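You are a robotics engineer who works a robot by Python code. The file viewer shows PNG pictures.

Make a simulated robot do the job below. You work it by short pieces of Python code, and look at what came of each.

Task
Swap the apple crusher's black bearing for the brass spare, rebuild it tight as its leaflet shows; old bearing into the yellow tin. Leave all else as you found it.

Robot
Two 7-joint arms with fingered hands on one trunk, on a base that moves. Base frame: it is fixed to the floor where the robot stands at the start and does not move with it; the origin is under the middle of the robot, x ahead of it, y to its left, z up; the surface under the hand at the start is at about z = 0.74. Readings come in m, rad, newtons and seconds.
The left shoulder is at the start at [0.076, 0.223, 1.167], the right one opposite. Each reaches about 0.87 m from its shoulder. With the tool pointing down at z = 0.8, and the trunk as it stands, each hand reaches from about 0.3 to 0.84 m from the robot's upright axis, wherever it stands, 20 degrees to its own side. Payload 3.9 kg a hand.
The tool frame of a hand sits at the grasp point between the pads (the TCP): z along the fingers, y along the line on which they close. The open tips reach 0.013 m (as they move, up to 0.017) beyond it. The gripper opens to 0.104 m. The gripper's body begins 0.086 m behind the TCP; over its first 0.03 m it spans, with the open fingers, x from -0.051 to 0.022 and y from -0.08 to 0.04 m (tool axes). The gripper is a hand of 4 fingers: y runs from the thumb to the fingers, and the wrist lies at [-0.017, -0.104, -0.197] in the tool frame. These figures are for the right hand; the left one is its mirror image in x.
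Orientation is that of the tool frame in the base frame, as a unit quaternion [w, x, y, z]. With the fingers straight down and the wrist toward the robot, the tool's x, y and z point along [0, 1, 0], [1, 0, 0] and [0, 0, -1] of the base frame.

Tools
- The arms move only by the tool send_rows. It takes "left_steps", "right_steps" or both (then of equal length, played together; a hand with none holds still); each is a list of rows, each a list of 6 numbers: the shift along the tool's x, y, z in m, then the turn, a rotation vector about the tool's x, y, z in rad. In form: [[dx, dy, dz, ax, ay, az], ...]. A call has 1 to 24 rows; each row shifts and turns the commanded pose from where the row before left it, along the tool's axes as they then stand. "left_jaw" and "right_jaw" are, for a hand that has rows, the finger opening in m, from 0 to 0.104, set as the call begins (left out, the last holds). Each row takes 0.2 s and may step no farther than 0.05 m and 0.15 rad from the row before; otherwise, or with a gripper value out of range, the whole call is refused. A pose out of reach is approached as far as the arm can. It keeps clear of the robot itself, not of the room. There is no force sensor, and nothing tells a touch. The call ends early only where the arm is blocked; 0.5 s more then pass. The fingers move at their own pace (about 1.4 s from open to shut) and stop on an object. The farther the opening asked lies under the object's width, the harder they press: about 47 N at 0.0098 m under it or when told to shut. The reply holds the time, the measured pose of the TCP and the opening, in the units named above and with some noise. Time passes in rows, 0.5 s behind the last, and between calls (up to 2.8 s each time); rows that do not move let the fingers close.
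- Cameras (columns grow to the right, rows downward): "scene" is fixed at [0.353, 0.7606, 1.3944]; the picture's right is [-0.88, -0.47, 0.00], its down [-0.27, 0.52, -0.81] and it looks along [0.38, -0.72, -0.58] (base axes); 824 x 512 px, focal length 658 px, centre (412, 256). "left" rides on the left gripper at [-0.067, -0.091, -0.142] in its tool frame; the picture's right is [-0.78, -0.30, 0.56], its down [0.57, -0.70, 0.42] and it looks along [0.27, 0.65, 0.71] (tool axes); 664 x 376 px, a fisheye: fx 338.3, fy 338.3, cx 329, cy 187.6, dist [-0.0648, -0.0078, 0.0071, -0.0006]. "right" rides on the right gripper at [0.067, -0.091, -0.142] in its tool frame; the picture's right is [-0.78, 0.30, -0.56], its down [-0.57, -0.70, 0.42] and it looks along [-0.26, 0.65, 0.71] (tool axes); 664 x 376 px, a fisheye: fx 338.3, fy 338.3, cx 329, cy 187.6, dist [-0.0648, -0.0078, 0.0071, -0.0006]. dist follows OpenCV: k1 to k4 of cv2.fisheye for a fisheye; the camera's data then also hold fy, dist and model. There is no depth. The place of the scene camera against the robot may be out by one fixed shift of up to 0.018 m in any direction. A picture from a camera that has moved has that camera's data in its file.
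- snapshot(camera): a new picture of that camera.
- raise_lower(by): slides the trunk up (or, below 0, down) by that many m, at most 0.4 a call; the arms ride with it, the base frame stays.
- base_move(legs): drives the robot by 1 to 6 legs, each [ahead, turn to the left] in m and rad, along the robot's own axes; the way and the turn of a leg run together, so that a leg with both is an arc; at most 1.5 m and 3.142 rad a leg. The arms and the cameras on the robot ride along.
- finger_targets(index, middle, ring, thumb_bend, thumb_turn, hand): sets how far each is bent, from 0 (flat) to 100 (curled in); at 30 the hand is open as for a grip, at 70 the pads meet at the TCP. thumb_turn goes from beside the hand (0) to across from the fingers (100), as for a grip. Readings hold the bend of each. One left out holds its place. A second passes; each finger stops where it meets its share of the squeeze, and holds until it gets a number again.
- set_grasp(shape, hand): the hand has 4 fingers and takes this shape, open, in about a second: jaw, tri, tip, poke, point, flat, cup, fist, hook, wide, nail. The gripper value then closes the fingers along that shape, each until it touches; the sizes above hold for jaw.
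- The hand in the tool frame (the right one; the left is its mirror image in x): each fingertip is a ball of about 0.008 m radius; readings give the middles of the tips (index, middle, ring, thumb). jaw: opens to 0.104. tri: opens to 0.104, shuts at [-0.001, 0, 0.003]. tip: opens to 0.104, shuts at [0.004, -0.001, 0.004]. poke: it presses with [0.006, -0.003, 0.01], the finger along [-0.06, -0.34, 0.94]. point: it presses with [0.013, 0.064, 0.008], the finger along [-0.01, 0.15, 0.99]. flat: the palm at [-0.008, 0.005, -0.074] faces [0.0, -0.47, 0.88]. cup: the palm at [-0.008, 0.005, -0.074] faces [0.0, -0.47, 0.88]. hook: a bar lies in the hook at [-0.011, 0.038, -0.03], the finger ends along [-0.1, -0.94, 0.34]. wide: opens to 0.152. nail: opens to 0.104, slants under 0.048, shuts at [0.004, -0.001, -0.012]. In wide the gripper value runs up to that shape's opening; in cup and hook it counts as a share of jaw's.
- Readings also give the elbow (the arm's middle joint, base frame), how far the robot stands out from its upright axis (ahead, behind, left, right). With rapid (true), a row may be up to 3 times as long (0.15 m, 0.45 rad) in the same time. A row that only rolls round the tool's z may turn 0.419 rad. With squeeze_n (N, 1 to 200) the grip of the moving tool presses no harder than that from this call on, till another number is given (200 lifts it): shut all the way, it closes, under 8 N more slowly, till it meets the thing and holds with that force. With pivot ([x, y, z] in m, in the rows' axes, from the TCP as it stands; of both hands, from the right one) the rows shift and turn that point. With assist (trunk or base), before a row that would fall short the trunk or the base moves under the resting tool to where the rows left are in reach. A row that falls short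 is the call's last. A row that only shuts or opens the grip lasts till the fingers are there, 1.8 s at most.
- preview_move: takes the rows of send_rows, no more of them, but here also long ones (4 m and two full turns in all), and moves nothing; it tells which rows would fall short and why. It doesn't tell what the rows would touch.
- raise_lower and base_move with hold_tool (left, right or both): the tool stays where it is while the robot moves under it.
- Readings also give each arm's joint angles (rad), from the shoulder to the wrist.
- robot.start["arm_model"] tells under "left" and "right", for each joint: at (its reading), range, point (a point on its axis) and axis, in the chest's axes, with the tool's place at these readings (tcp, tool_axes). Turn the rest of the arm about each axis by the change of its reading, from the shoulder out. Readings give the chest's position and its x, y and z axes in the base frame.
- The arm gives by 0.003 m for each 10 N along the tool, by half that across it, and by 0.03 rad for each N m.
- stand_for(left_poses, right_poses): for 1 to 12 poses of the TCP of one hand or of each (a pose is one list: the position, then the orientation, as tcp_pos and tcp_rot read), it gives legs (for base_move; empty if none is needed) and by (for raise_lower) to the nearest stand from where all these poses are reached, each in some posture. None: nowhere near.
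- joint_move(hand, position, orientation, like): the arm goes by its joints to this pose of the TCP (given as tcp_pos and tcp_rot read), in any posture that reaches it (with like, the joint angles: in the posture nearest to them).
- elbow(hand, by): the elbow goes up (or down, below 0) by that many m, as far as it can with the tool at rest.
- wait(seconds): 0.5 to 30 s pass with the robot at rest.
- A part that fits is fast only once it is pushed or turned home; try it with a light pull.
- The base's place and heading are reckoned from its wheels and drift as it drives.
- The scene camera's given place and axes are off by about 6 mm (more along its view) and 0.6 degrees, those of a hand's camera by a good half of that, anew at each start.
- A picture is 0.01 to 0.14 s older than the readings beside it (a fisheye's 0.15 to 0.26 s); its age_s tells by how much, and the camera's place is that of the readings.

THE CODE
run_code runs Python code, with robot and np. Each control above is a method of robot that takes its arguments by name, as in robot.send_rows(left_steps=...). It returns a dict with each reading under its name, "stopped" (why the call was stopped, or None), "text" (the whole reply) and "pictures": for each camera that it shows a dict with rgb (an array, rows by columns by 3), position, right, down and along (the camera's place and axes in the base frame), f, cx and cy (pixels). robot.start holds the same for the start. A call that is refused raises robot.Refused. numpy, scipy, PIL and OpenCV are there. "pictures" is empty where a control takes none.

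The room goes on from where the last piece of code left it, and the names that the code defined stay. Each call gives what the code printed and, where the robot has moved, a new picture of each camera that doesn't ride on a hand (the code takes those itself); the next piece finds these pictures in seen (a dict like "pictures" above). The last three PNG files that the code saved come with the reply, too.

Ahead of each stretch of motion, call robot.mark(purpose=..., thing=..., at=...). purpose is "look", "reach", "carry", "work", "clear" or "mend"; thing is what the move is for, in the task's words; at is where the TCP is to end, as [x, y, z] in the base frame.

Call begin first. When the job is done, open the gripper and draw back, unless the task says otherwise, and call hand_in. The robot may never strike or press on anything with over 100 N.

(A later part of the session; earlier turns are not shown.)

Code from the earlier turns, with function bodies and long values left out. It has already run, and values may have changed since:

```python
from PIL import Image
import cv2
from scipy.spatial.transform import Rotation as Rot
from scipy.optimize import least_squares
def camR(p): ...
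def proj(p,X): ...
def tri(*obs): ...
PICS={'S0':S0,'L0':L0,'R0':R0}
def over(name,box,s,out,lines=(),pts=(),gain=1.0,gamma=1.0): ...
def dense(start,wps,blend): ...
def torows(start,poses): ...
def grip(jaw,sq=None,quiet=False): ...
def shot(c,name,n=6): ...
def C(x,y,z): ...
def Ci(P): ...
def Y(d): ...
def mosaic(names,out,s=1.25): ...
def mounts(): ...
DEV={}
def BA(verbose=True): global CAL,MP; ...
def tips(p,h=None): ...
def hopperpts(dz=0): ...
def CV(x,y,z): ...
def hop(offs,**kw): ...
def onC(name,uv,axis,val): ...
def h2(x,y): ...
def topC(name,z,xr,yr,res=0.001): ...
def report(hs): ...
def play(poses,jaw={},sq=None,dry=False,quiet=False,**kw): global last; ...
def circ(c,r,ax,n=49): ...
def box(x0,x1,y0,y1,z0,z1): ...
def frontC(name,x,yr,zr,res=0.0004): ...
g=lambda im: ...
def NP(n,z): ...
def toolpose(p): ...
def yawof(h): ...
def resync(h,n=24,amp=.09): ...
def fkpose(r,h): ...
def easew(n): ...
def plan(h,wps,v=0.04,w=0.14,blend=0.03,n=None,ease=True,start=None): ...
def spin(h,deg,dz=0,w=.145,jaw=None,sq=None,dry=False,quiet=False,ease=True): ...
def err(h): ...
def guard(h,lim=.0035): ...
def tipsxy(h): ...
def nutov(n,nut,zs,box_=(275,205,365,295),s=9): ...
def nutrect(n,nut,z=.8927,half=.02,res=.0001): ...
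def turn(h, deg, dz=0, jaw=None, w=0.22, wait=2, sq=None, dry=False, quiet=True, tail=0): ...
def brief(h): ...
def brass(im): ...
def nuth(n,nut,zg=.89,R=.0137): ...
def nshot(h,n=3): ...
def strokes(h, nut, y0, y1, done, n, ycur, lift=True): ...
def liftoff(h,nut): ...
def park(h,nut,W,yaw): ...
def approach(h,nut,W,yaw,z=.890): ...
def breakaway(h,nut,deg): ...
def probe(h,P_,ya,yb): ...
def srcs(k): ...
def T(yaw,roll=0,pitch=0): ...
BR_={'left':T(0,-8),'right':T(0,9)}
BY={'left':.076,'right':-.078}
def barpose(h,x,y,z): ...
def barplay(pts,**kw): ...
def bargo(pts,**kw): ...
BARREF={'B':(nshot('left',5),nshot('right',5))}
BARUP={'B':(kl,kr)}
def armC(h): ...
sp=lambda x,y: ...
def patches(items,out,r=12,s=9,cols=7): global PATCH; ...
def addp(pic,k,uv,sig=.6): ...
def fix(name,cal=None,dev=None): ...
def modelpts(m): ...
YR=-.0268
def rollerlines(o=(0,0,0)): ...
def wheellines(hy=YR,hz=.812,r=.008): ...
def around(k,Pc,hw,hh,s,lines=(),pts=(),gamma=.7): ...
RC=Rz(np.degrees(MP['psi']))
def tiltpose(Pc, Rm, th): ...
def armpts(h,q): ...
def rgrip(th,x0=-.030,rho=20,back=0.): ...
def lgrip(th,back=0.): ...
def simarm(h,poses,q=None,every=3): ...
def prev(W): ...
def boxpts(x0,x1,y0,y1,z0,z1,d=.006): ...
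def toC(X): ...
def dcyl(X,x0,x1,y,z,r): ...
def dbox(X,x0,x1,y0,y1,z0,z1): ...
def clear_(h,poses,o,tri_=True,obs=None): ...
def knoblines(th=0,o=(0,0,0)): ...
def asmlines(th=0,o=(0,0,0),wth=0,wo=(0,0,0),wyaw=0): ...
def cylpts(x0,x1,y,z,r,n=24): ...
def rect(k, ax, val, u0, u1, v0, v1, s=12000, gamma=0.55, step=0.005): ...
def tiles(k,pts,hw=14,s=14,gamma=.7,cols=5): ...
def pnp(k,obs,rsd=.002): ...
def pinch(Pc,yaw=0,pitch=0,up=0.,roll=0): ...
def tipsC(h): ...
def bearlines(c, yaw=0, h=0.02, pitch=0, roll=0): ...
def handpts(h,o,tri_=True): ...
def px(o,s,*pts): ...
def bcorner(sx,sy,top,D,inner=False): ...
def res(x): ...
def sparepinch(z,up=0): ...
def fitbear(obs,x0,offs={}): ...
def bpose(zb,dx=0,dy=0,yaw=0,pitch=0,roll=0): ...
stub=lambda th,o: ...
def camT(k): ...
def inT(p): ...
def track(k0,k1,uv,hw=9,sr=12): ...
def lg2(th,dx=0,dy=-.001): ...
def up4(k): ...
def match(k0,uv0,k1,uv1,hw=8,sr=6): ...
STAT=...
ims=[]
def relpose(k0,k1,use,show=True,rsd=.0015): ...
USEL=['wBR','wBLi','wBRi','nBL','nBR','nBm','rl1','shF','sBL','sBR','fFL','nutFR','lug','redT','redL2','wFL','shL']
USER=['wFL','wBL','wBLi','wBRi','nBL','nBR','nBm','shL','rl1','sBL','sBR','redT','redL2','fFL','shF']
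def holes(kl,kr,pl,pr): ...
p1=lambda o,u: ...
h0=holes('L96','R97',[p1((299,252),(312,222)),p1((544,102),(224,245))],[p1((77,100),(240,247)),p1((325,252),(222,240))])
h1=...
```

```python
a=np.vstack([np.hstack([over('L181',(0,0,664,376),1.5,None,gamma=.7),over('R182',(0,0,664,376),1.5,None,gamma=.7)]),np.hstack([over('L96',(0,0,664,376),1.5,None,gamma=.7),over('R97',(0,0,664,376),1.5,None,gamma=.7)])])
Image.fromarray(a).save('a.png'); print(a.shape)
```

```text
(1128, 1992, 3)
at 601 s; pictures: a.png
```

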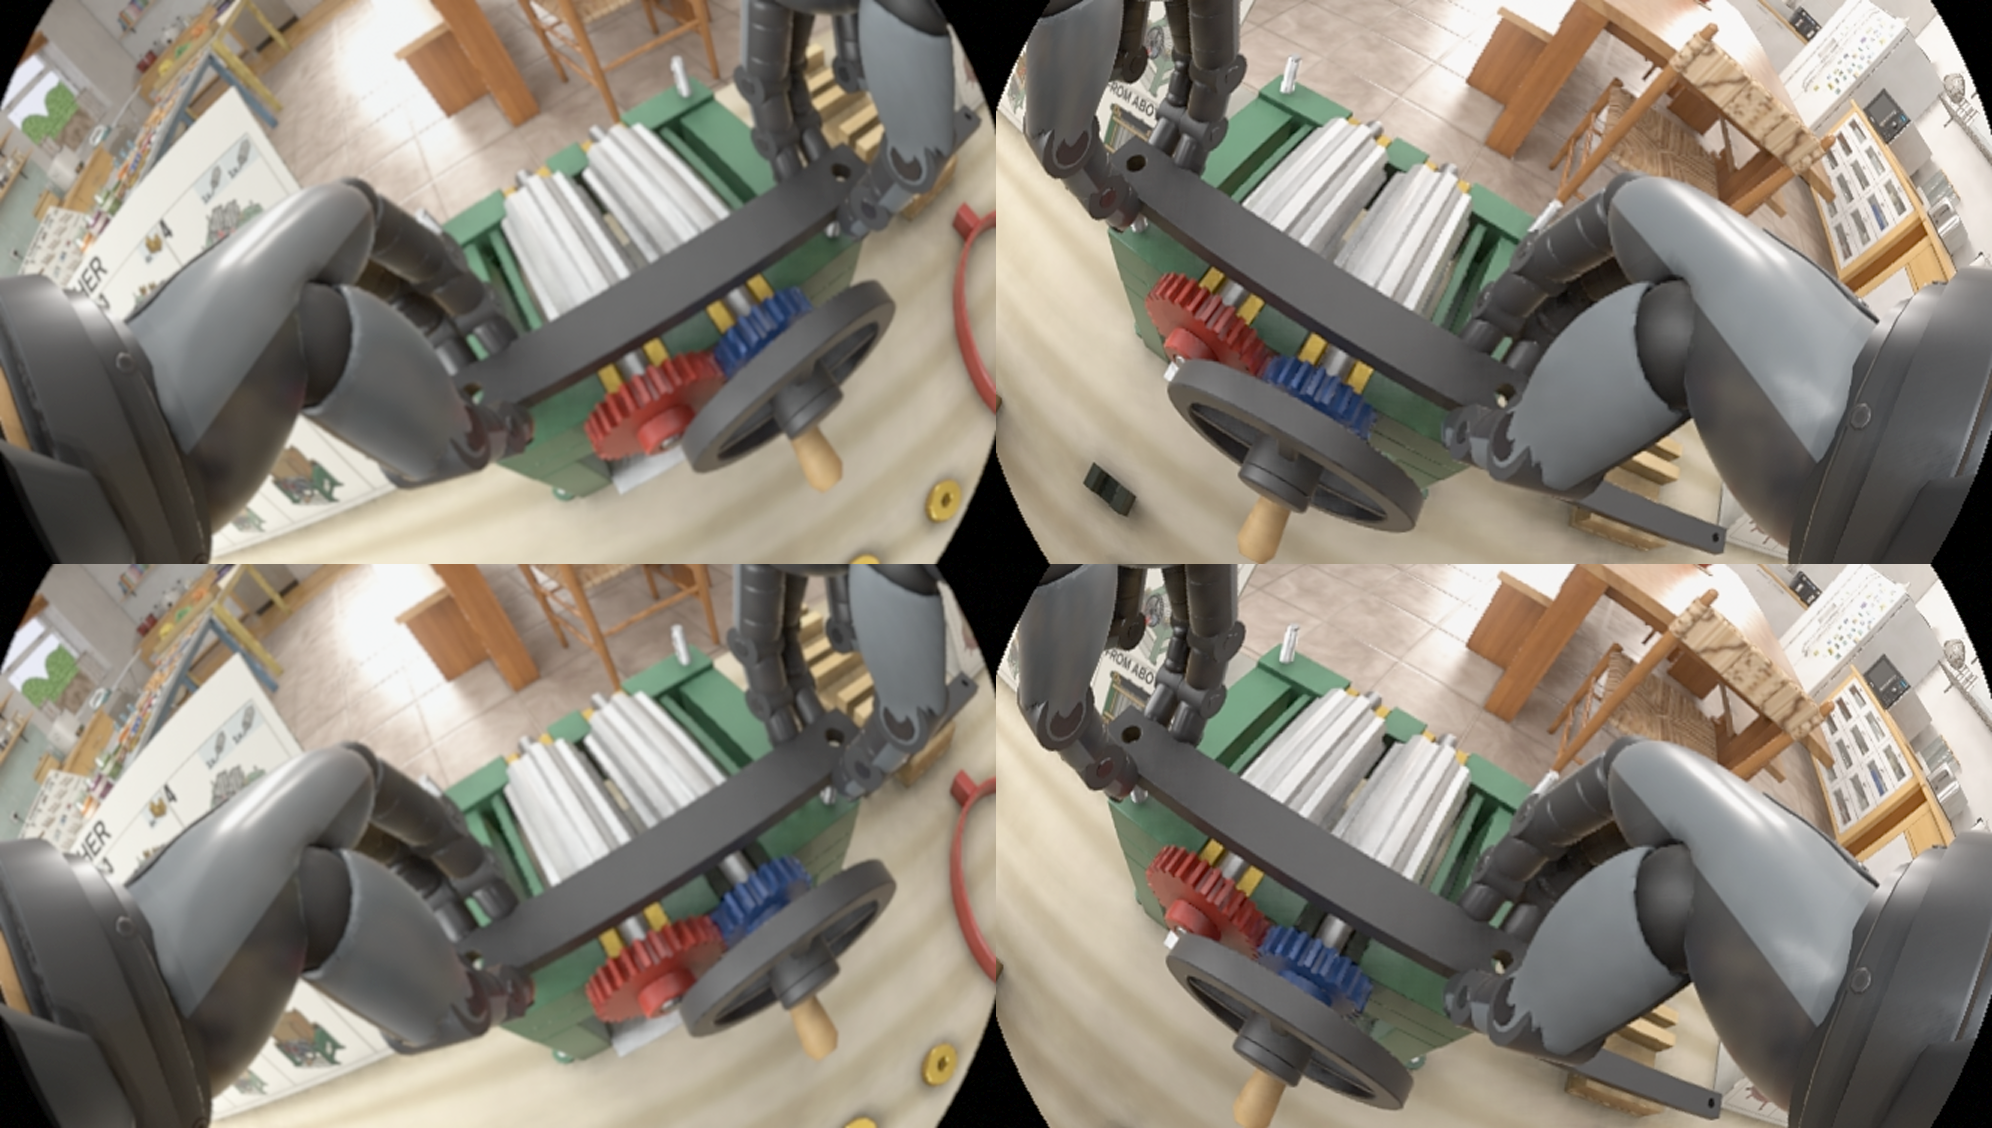

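```python
robot.mark(purpose='carry',thing='front bar',at=list(C(-.0644,0,.878)))
OFFB={'left':np.array([-.0013,.001]),'right':np.array([.0017,.001])}
def bp(h,x,z): return (C(x+OFFB[h][0],BY[h]+OFFB[h][1],z),BR_[h])
play({h:[bp(h,-.0644,z) for z in(.908,.9065,.905,.9035,.902,.9005,.899,.899,.899)] for h in('left','right')})
kl=nshot('left'); kr=nshot('right'); print(kl,kr)
a=np.hstack([over(kl,(280,30,640,330),2.7,None,gamma=.7),over(kr,(30,30,390,330),2.7,None,gamma=.7)])
Image.fromarray(a).save('a.png')
```

```text
left t 603.0 C [-0.0657  0.077   0.899 ] err [ 0.1 -0.1  2.1] fk [0.2 0.1 0.9] deg [0.13 0.17 0.16] [0.17 0.09 0.17] open 0.0187 [63.0, 63.0, 100.0, 63.0, 100.0] q [0.913, 0.99, -1.169, 2.173, 0.597, -1.216, 1.415] cz 1.1655
right t 603.0 C [-0.0627 -0.077   0.899 ] err [ 0.9 -0.8  3.4] fk [ 1.1 -0.6  4.1] deg [-0.08 -0.36  0.06] [-0.11 -0.34  0.16] open 0.0197 [63.0, 64.0, 100.0, 62.0, 100.0] q [0.494, 0.85, -0.773, 2.241, 0.407, -1.456, 1.286] cz 1.1655
L183 R184
at 603 s; pictures: scene, a.png
```

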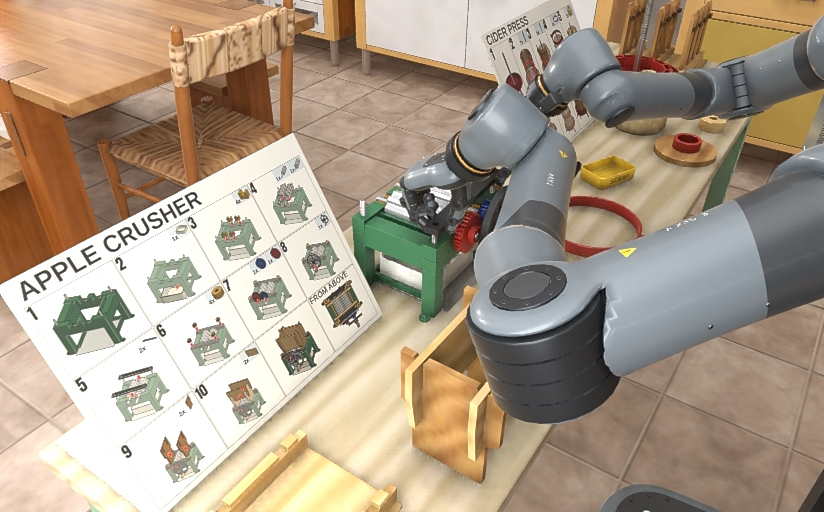

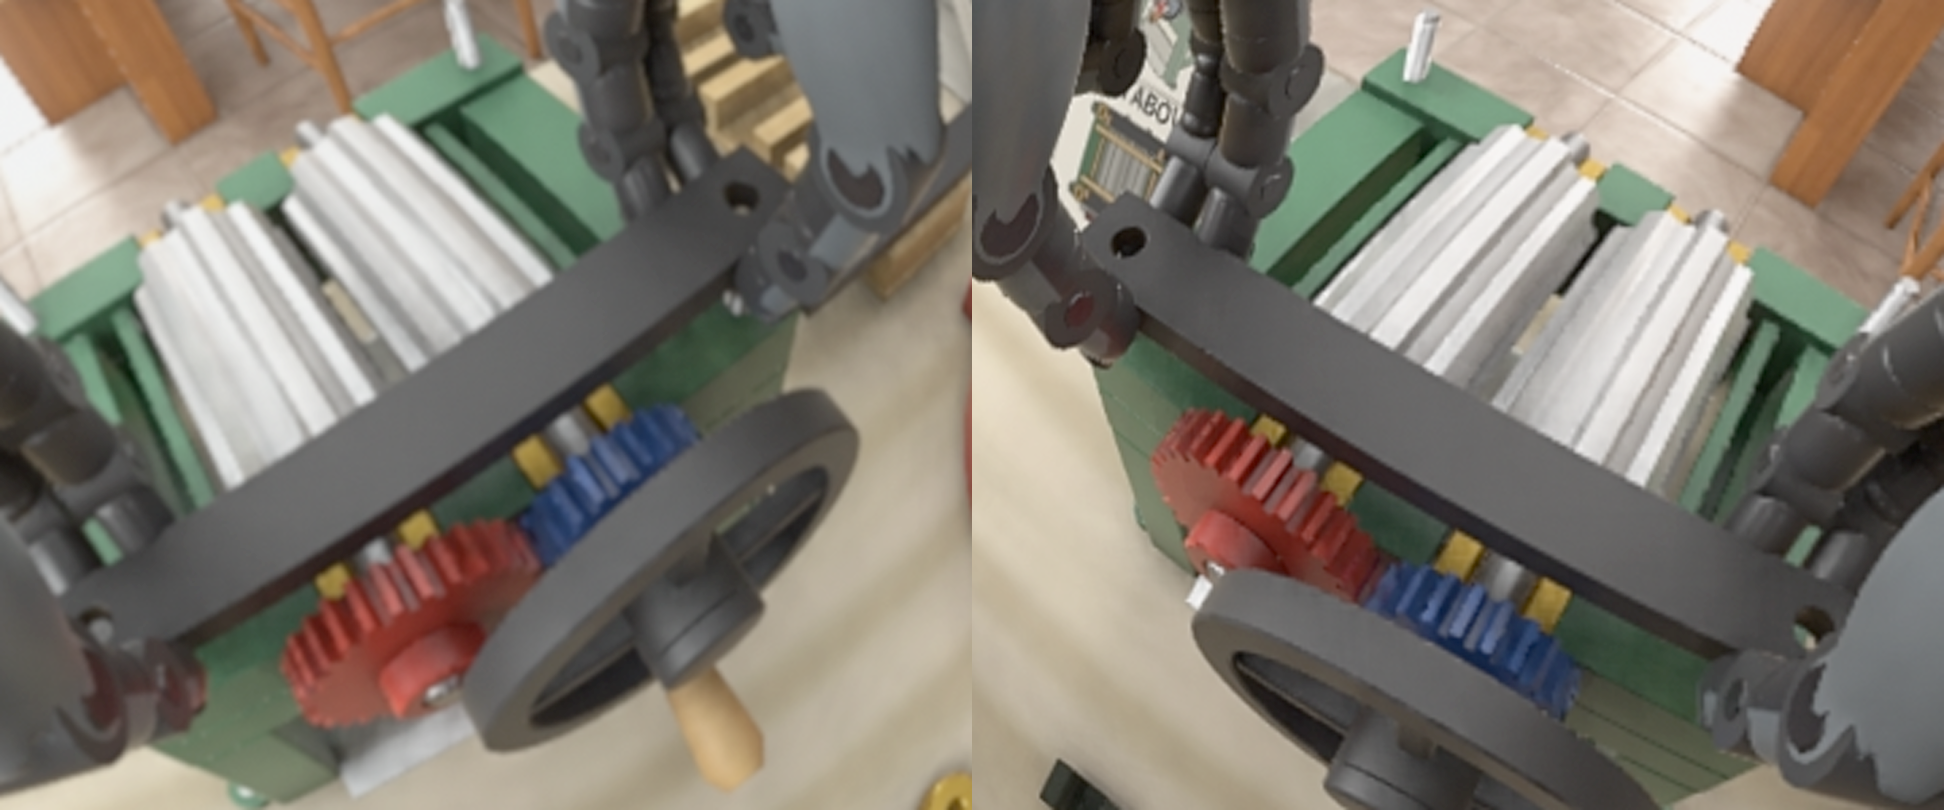

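```python
print(USEL,USER)
relpose('L96','L183',USEL); relpose('R97','R184',USER)
rows=[]
for kl_,kr_,z in(('L183','R184',.9035),('L181','R182',.9085),('L96','R97',.910)):
    rows.append(np.hstack([tiles(k,{'FL':(-.064,.0865,z),'FR':(-.064,-.0859,z)},hw=20,s=12,cols=2) for k in(kl_,kr_)]))
Image.fromarray(np.vstack(rows)).save('a.png')
```

```text
['wBR', 'wBLi', 'wBRi', 'nBL', 'nBR', 'nBm', 'rl1', 'shF', 'sBL', 'sBR', 'fFL', 'nutFR', 'lug', 'redT', 'redL2', 'wFL', 'shL'] ['wFL', 'wBL', 'wBLi', 'wBRi', 'nBL', 'nBR', 'nBm', 'shL', 'rl1', 'sBL', 'sBR', 'redT', 'redL2', 'fFL', 'shF']
L183 shift [ 0.  -0.5  0.3] [-0.01 -0.02 -0.05] [('wBR', 0.6), ('wBLi', 0.1), ('wBRi', 0.2), ('nBL', 0.2), ('nBR', 0.7), ('nBm', 3.3), ('rl1', 0.1), ('shF', 1.2), ('sBR', 0.3), ('fFL', 0.1), ('nutFR', 0.0), ('lug', 0.2), ('redT', 0.6), ('redL2', 0.9), ('shL', 1.3)]
R184 shift [-0.9  0.2  0. ] [-0.03  0.03 -0.04] [('wBL', 0.4), ('wBLi', 0.6), ('wBRi', 0.3), ('nBL', 0.3), ('nBR', 0.4), ('nBm', 0.6), ('shL', 0.4), ('rl1', 0.4), ('sBR', 0.3), ('redL2', 0.5), ('shF', 0.5)]
at 603 s; pictures: a.png
```

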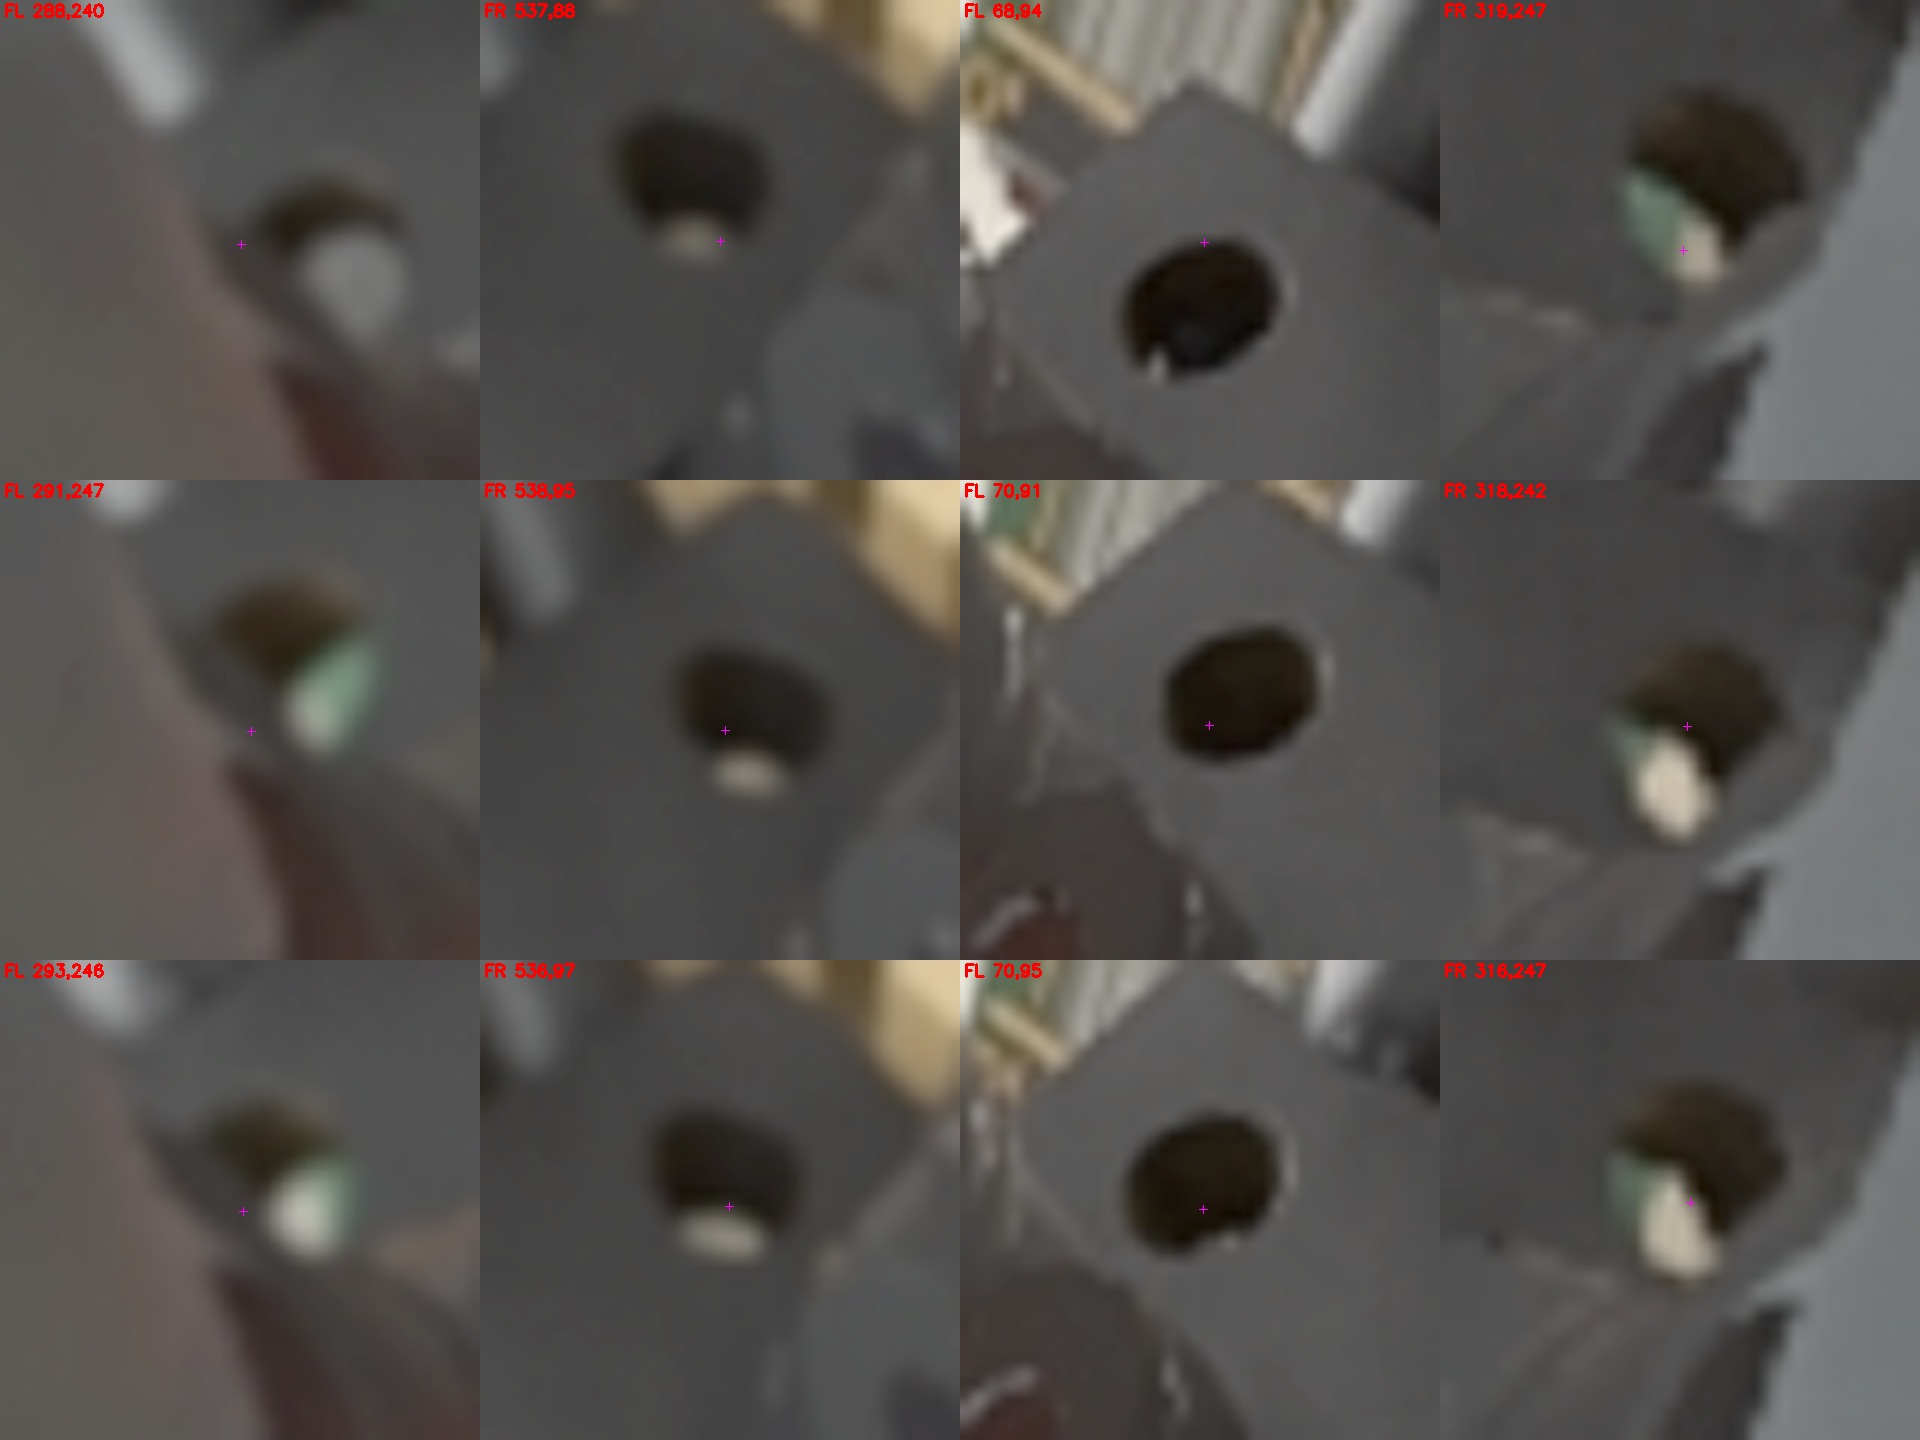

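```python
a=holes('L183','R184',px((537,88),12,(213,187))+px((288,240),12,(325,262)),px((319,247),12,(275,188))+px((68,94),12,(243,307)))
b=holes('L181','R182',px((538,95),12,(273,243))+px((291,247),12,(292,185)),px((318,242),12,(258,262))+px((70,91),12,(282,213)))
c=holes('L96','R97',px((536,97),12,(245,227))+px((293,246),12,(275,215)),px((316,247),12,(257,220))+px((70,95),12,(243,225)))
print(((a-c)*1000).round(1),((b-c)*1000).round(1))
im=np.hstack([over('L183',(520,80,600,160),12,None,gamma=.6),over('L96',(520,85,600,165),12,None,gamma=.6)])
im2=np.hstack([over('R184',(290,220,370,300),12,None,gamma=.6),over('R97',(290,220,370,300),12,None,gamma=.6)])
Image.fromarray(np.vstack([im,im2])).save('a.png')
```

```text
L183 [-0.062  -0.0855  0.9061] [[-0.1, -0.1], [-0.1, 0.2]]
L183 [-0.0677  0.0824  0.9046] [[-0.0, -0.0], [-0.0, 0.0]]
L181 [-0.0661 -0.0857  0.9111] [[-0.0, -0.1], [-0.0, 0.1]]
L181 [-0.0659  0.0809  0.9156] [[-0.1, -0.3], [-0.1, 0.2]]
L96 [-0.0642 -0.085   0.9123] [[-0.0, -0.1], [-0.0, 0.1]]
L96 [-0.0677  0.0814  0.9182] [[-0.1, -0.1], [-0.1, 0.1]]
[[  2.2  -0.4  -6.2]
 [  0.    1.  -13.6]] [[-1.9 -0.7 -1.2]
 [ 1.8 -0.5 -2.6]]
at 603 s; pictures: a.png
```

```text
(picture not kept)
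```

```python
seq=[(.0008,.9005),(-.0002,.901),(-.0010,.901),(-.0012,.9005),(-.0008,.900),(-.0008,.899),(-.0008,.899)]
play({'right':[(C(-.0644+dx,BY['right']+.0012,z),BR_['right']) for dx,z in seq]})
report(['left'])
kl=nshot('left'); kr=nshot('right'); print(kl,kr)
relpose('L96',kl,USEL); relpose('R97',kr,USER)
Image.fromarray(np.hstack([tiles(k,{'FL':(-.064,.0865,.9),'FR':(-.064,-.0859,.9)},hw=20,s=12,cols=2) for k in(kl,kr)])).save('a.png')
```

```text
right t 604.6 C [-0.0652 -0.0768  0.899 ] err [-0.9 -1.1 -1.3] fk [-0.7 -1.3  0.6] deg [-0.07 -0.04  0.09] [-0.02 -0.03  0.15] open 0.0188 [63.0, 63.0, 100.0, 62.0, 100.0] q [0.48, 0.853, -0.777, 2.248, 0.4, -1.452, 1.29] cz 1.1667
left t 604.6 C [-0.0657  0.077   0.899 ] err [-0.9 -0.3  1.5] fk [-0.8 -0.6  2.1] deg [ 0.22  0.23 -0.01] [0.14 0.18 0.02] open 0.0186 [63.0, 63.0, 100.0, 63.0, 100.0] q [0.913, 0.99, -1.169, 2.175, 0.599, -1.216, 1.414] cz 1.1667
L185 R186
L185 shift [ 0.6 -0.3 -1. ] [ 0.01  0.01 -0.03] [('wBR', 0.5), ('wBLi', 0.6), ('wBRi', 0.6), ('nBL', 0.3), ('nBR', 0.6), ('nBm', 3.2), ('rl1', 0.2), ('shF', 0.7), ('sBR', 0.4), ('fFL', 0.3), ('nutFR', 0.4), ('lug', 0.1), ('redT', 0.6), ('redL2', 0.7), ('shL', 1.1)]
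R186 shift [0.3 0.2 0. ] [-0.01  0.05 -0.02] [('wBL', 0.1), ('wBLi', 0.7), ('wBRi', 0.5), ('nBL', 0.7), ('nBR', 0.2), ('nBm', 0.8), ('shL', 0.9), ('rl1', 0.3), ('sBR', 0.2), ('shF', 0.2)]
at 605 s; pictures: scene, a.png
```

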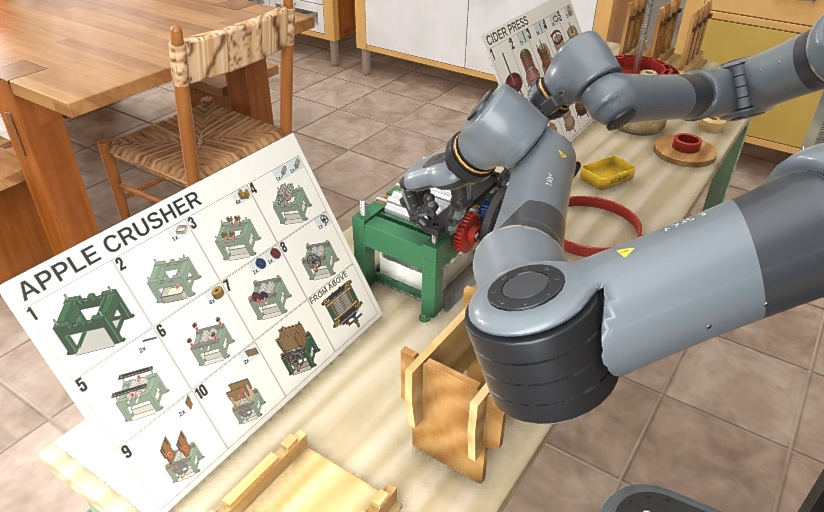

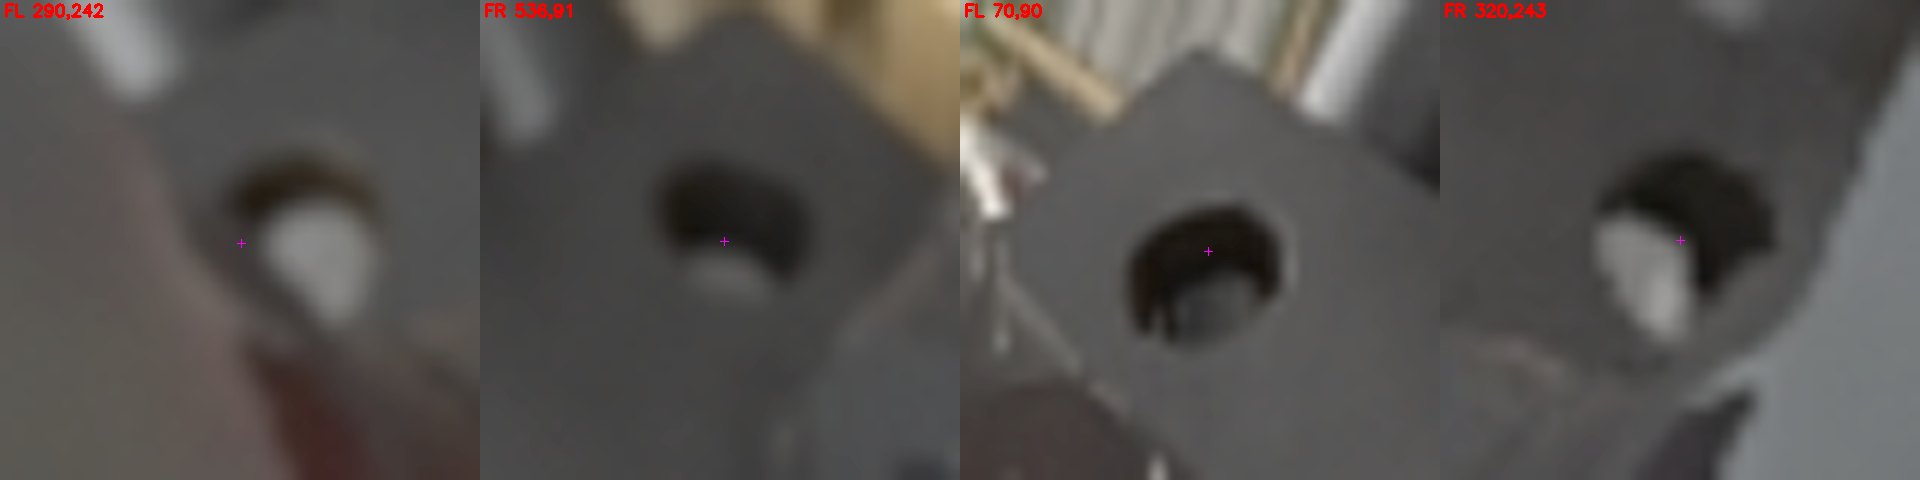

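```python
OFFB={'left':np.array([-.0013,.0005]),'right':np.array([-.0006,.0005])}
play({h:[bp(h,-.0644,z) for z in(.897,.893,.888,.883,.880,.878,.877,.877,.877)] for h in('left','right')})
kl=nshot('left'); kr=nshot('right'); print(kl,kr)
a=np.vstack([np.hstack([over(a_,(280,30,640,330),2.7,None,gamma=.7),over(b_,(30,30,390,330),2.7,None,gamma=.7)]) for a_,b_ in((kl,kr),BARREF['F'])])
Image.fromarray(a).save('a.png')
```

```text
left t 606.4 C [-0.0657  0.0765  0.877 ] err [ 0.7 -0.2  2.3] fk [0.4 0.1 2.9] deg [ 0.11 -0.33  0.03] [ 0.22 -0.23  0.04] open 0.0186 [63.0, 63.0, 100.0, 63.0, 100.0] q [0.878, 0.969, -1.196, 2.143, 0.534, -1.185, 1.422] cz 1.1671
right t 606.4 C [-0.065  -0.0775  0.877 ] err [ 0.8 -0.   1.4] fk [ 1.1 -1.   2. ] deg [-0.18 -0.44  0.14] [-0.1  -0.43  0.21] open 0.0192 [63.0, 64.0, 100.0, 62.0, 100.0] q [0.457, 0.852, -0.813, 2.215, 0.351, -1.396, 1.299] cz 1.1671
L187 R188
at 606 s; pictures: scene, a.png
```

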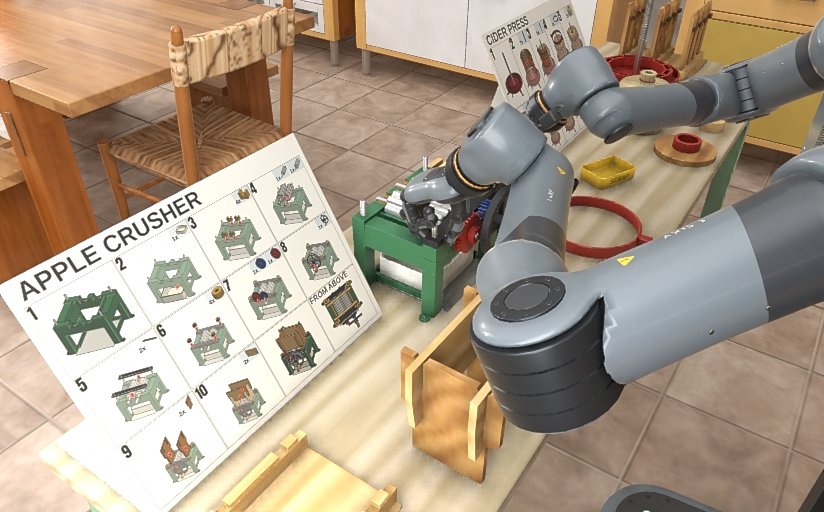

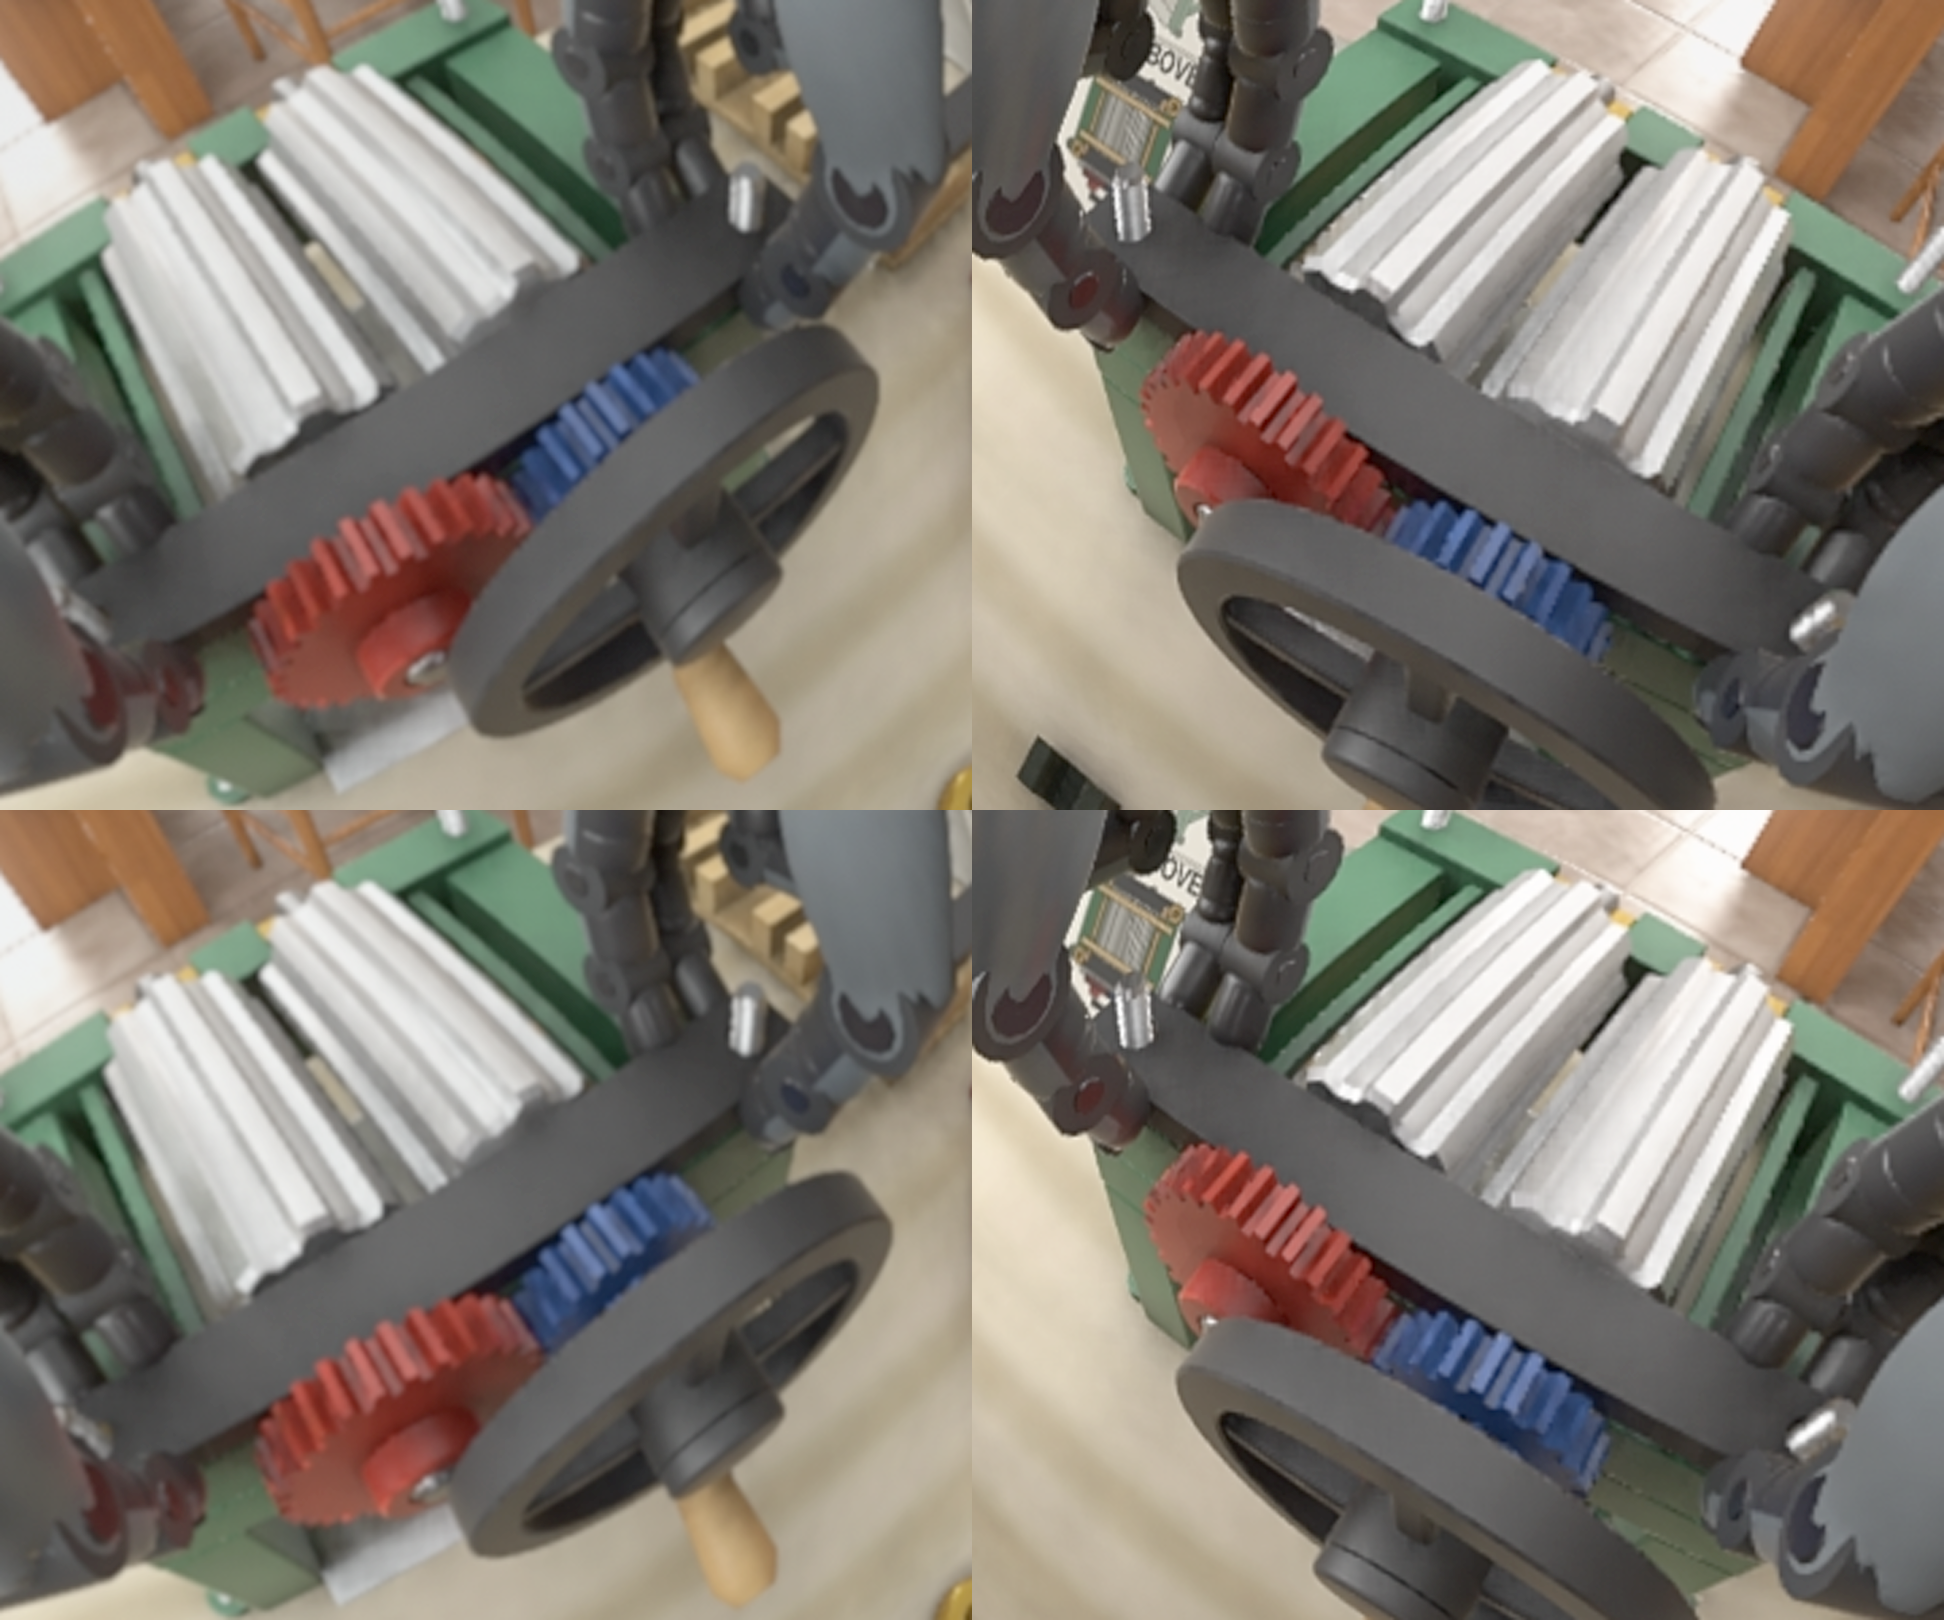

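```python
WL=[circ((x,-YR,.8627),r_,0) for x,r_ in((-.108,.055),(-.118,.055),(-.091,.029))]
ks=['R0','R1','R2','R4','R15','R23','R24','L0','L1','L2','L4','L18']
ims=[around(k,C(-.11,-YR,.87),80,80,3,WL) for k in ks]
Image.fromarray(np.vstack([np.hstack(ims[i:i+4]) for i in range(0,12,4)])).save('a.png')
ks=['R95','L94','R188','L187','R182','L181','R173','L174','R175','L176','R171','L172']
ims=[around(k,C(-.11,-YR,.87),80,80,3,WL) for k in ks]
Image.fromarray(np.vstack([np.hstack(ims[i:i+4]) for i in range(0,12,4)])).save('b.png')
```

```text
at 606 s; pictures: a.png, b.png
```

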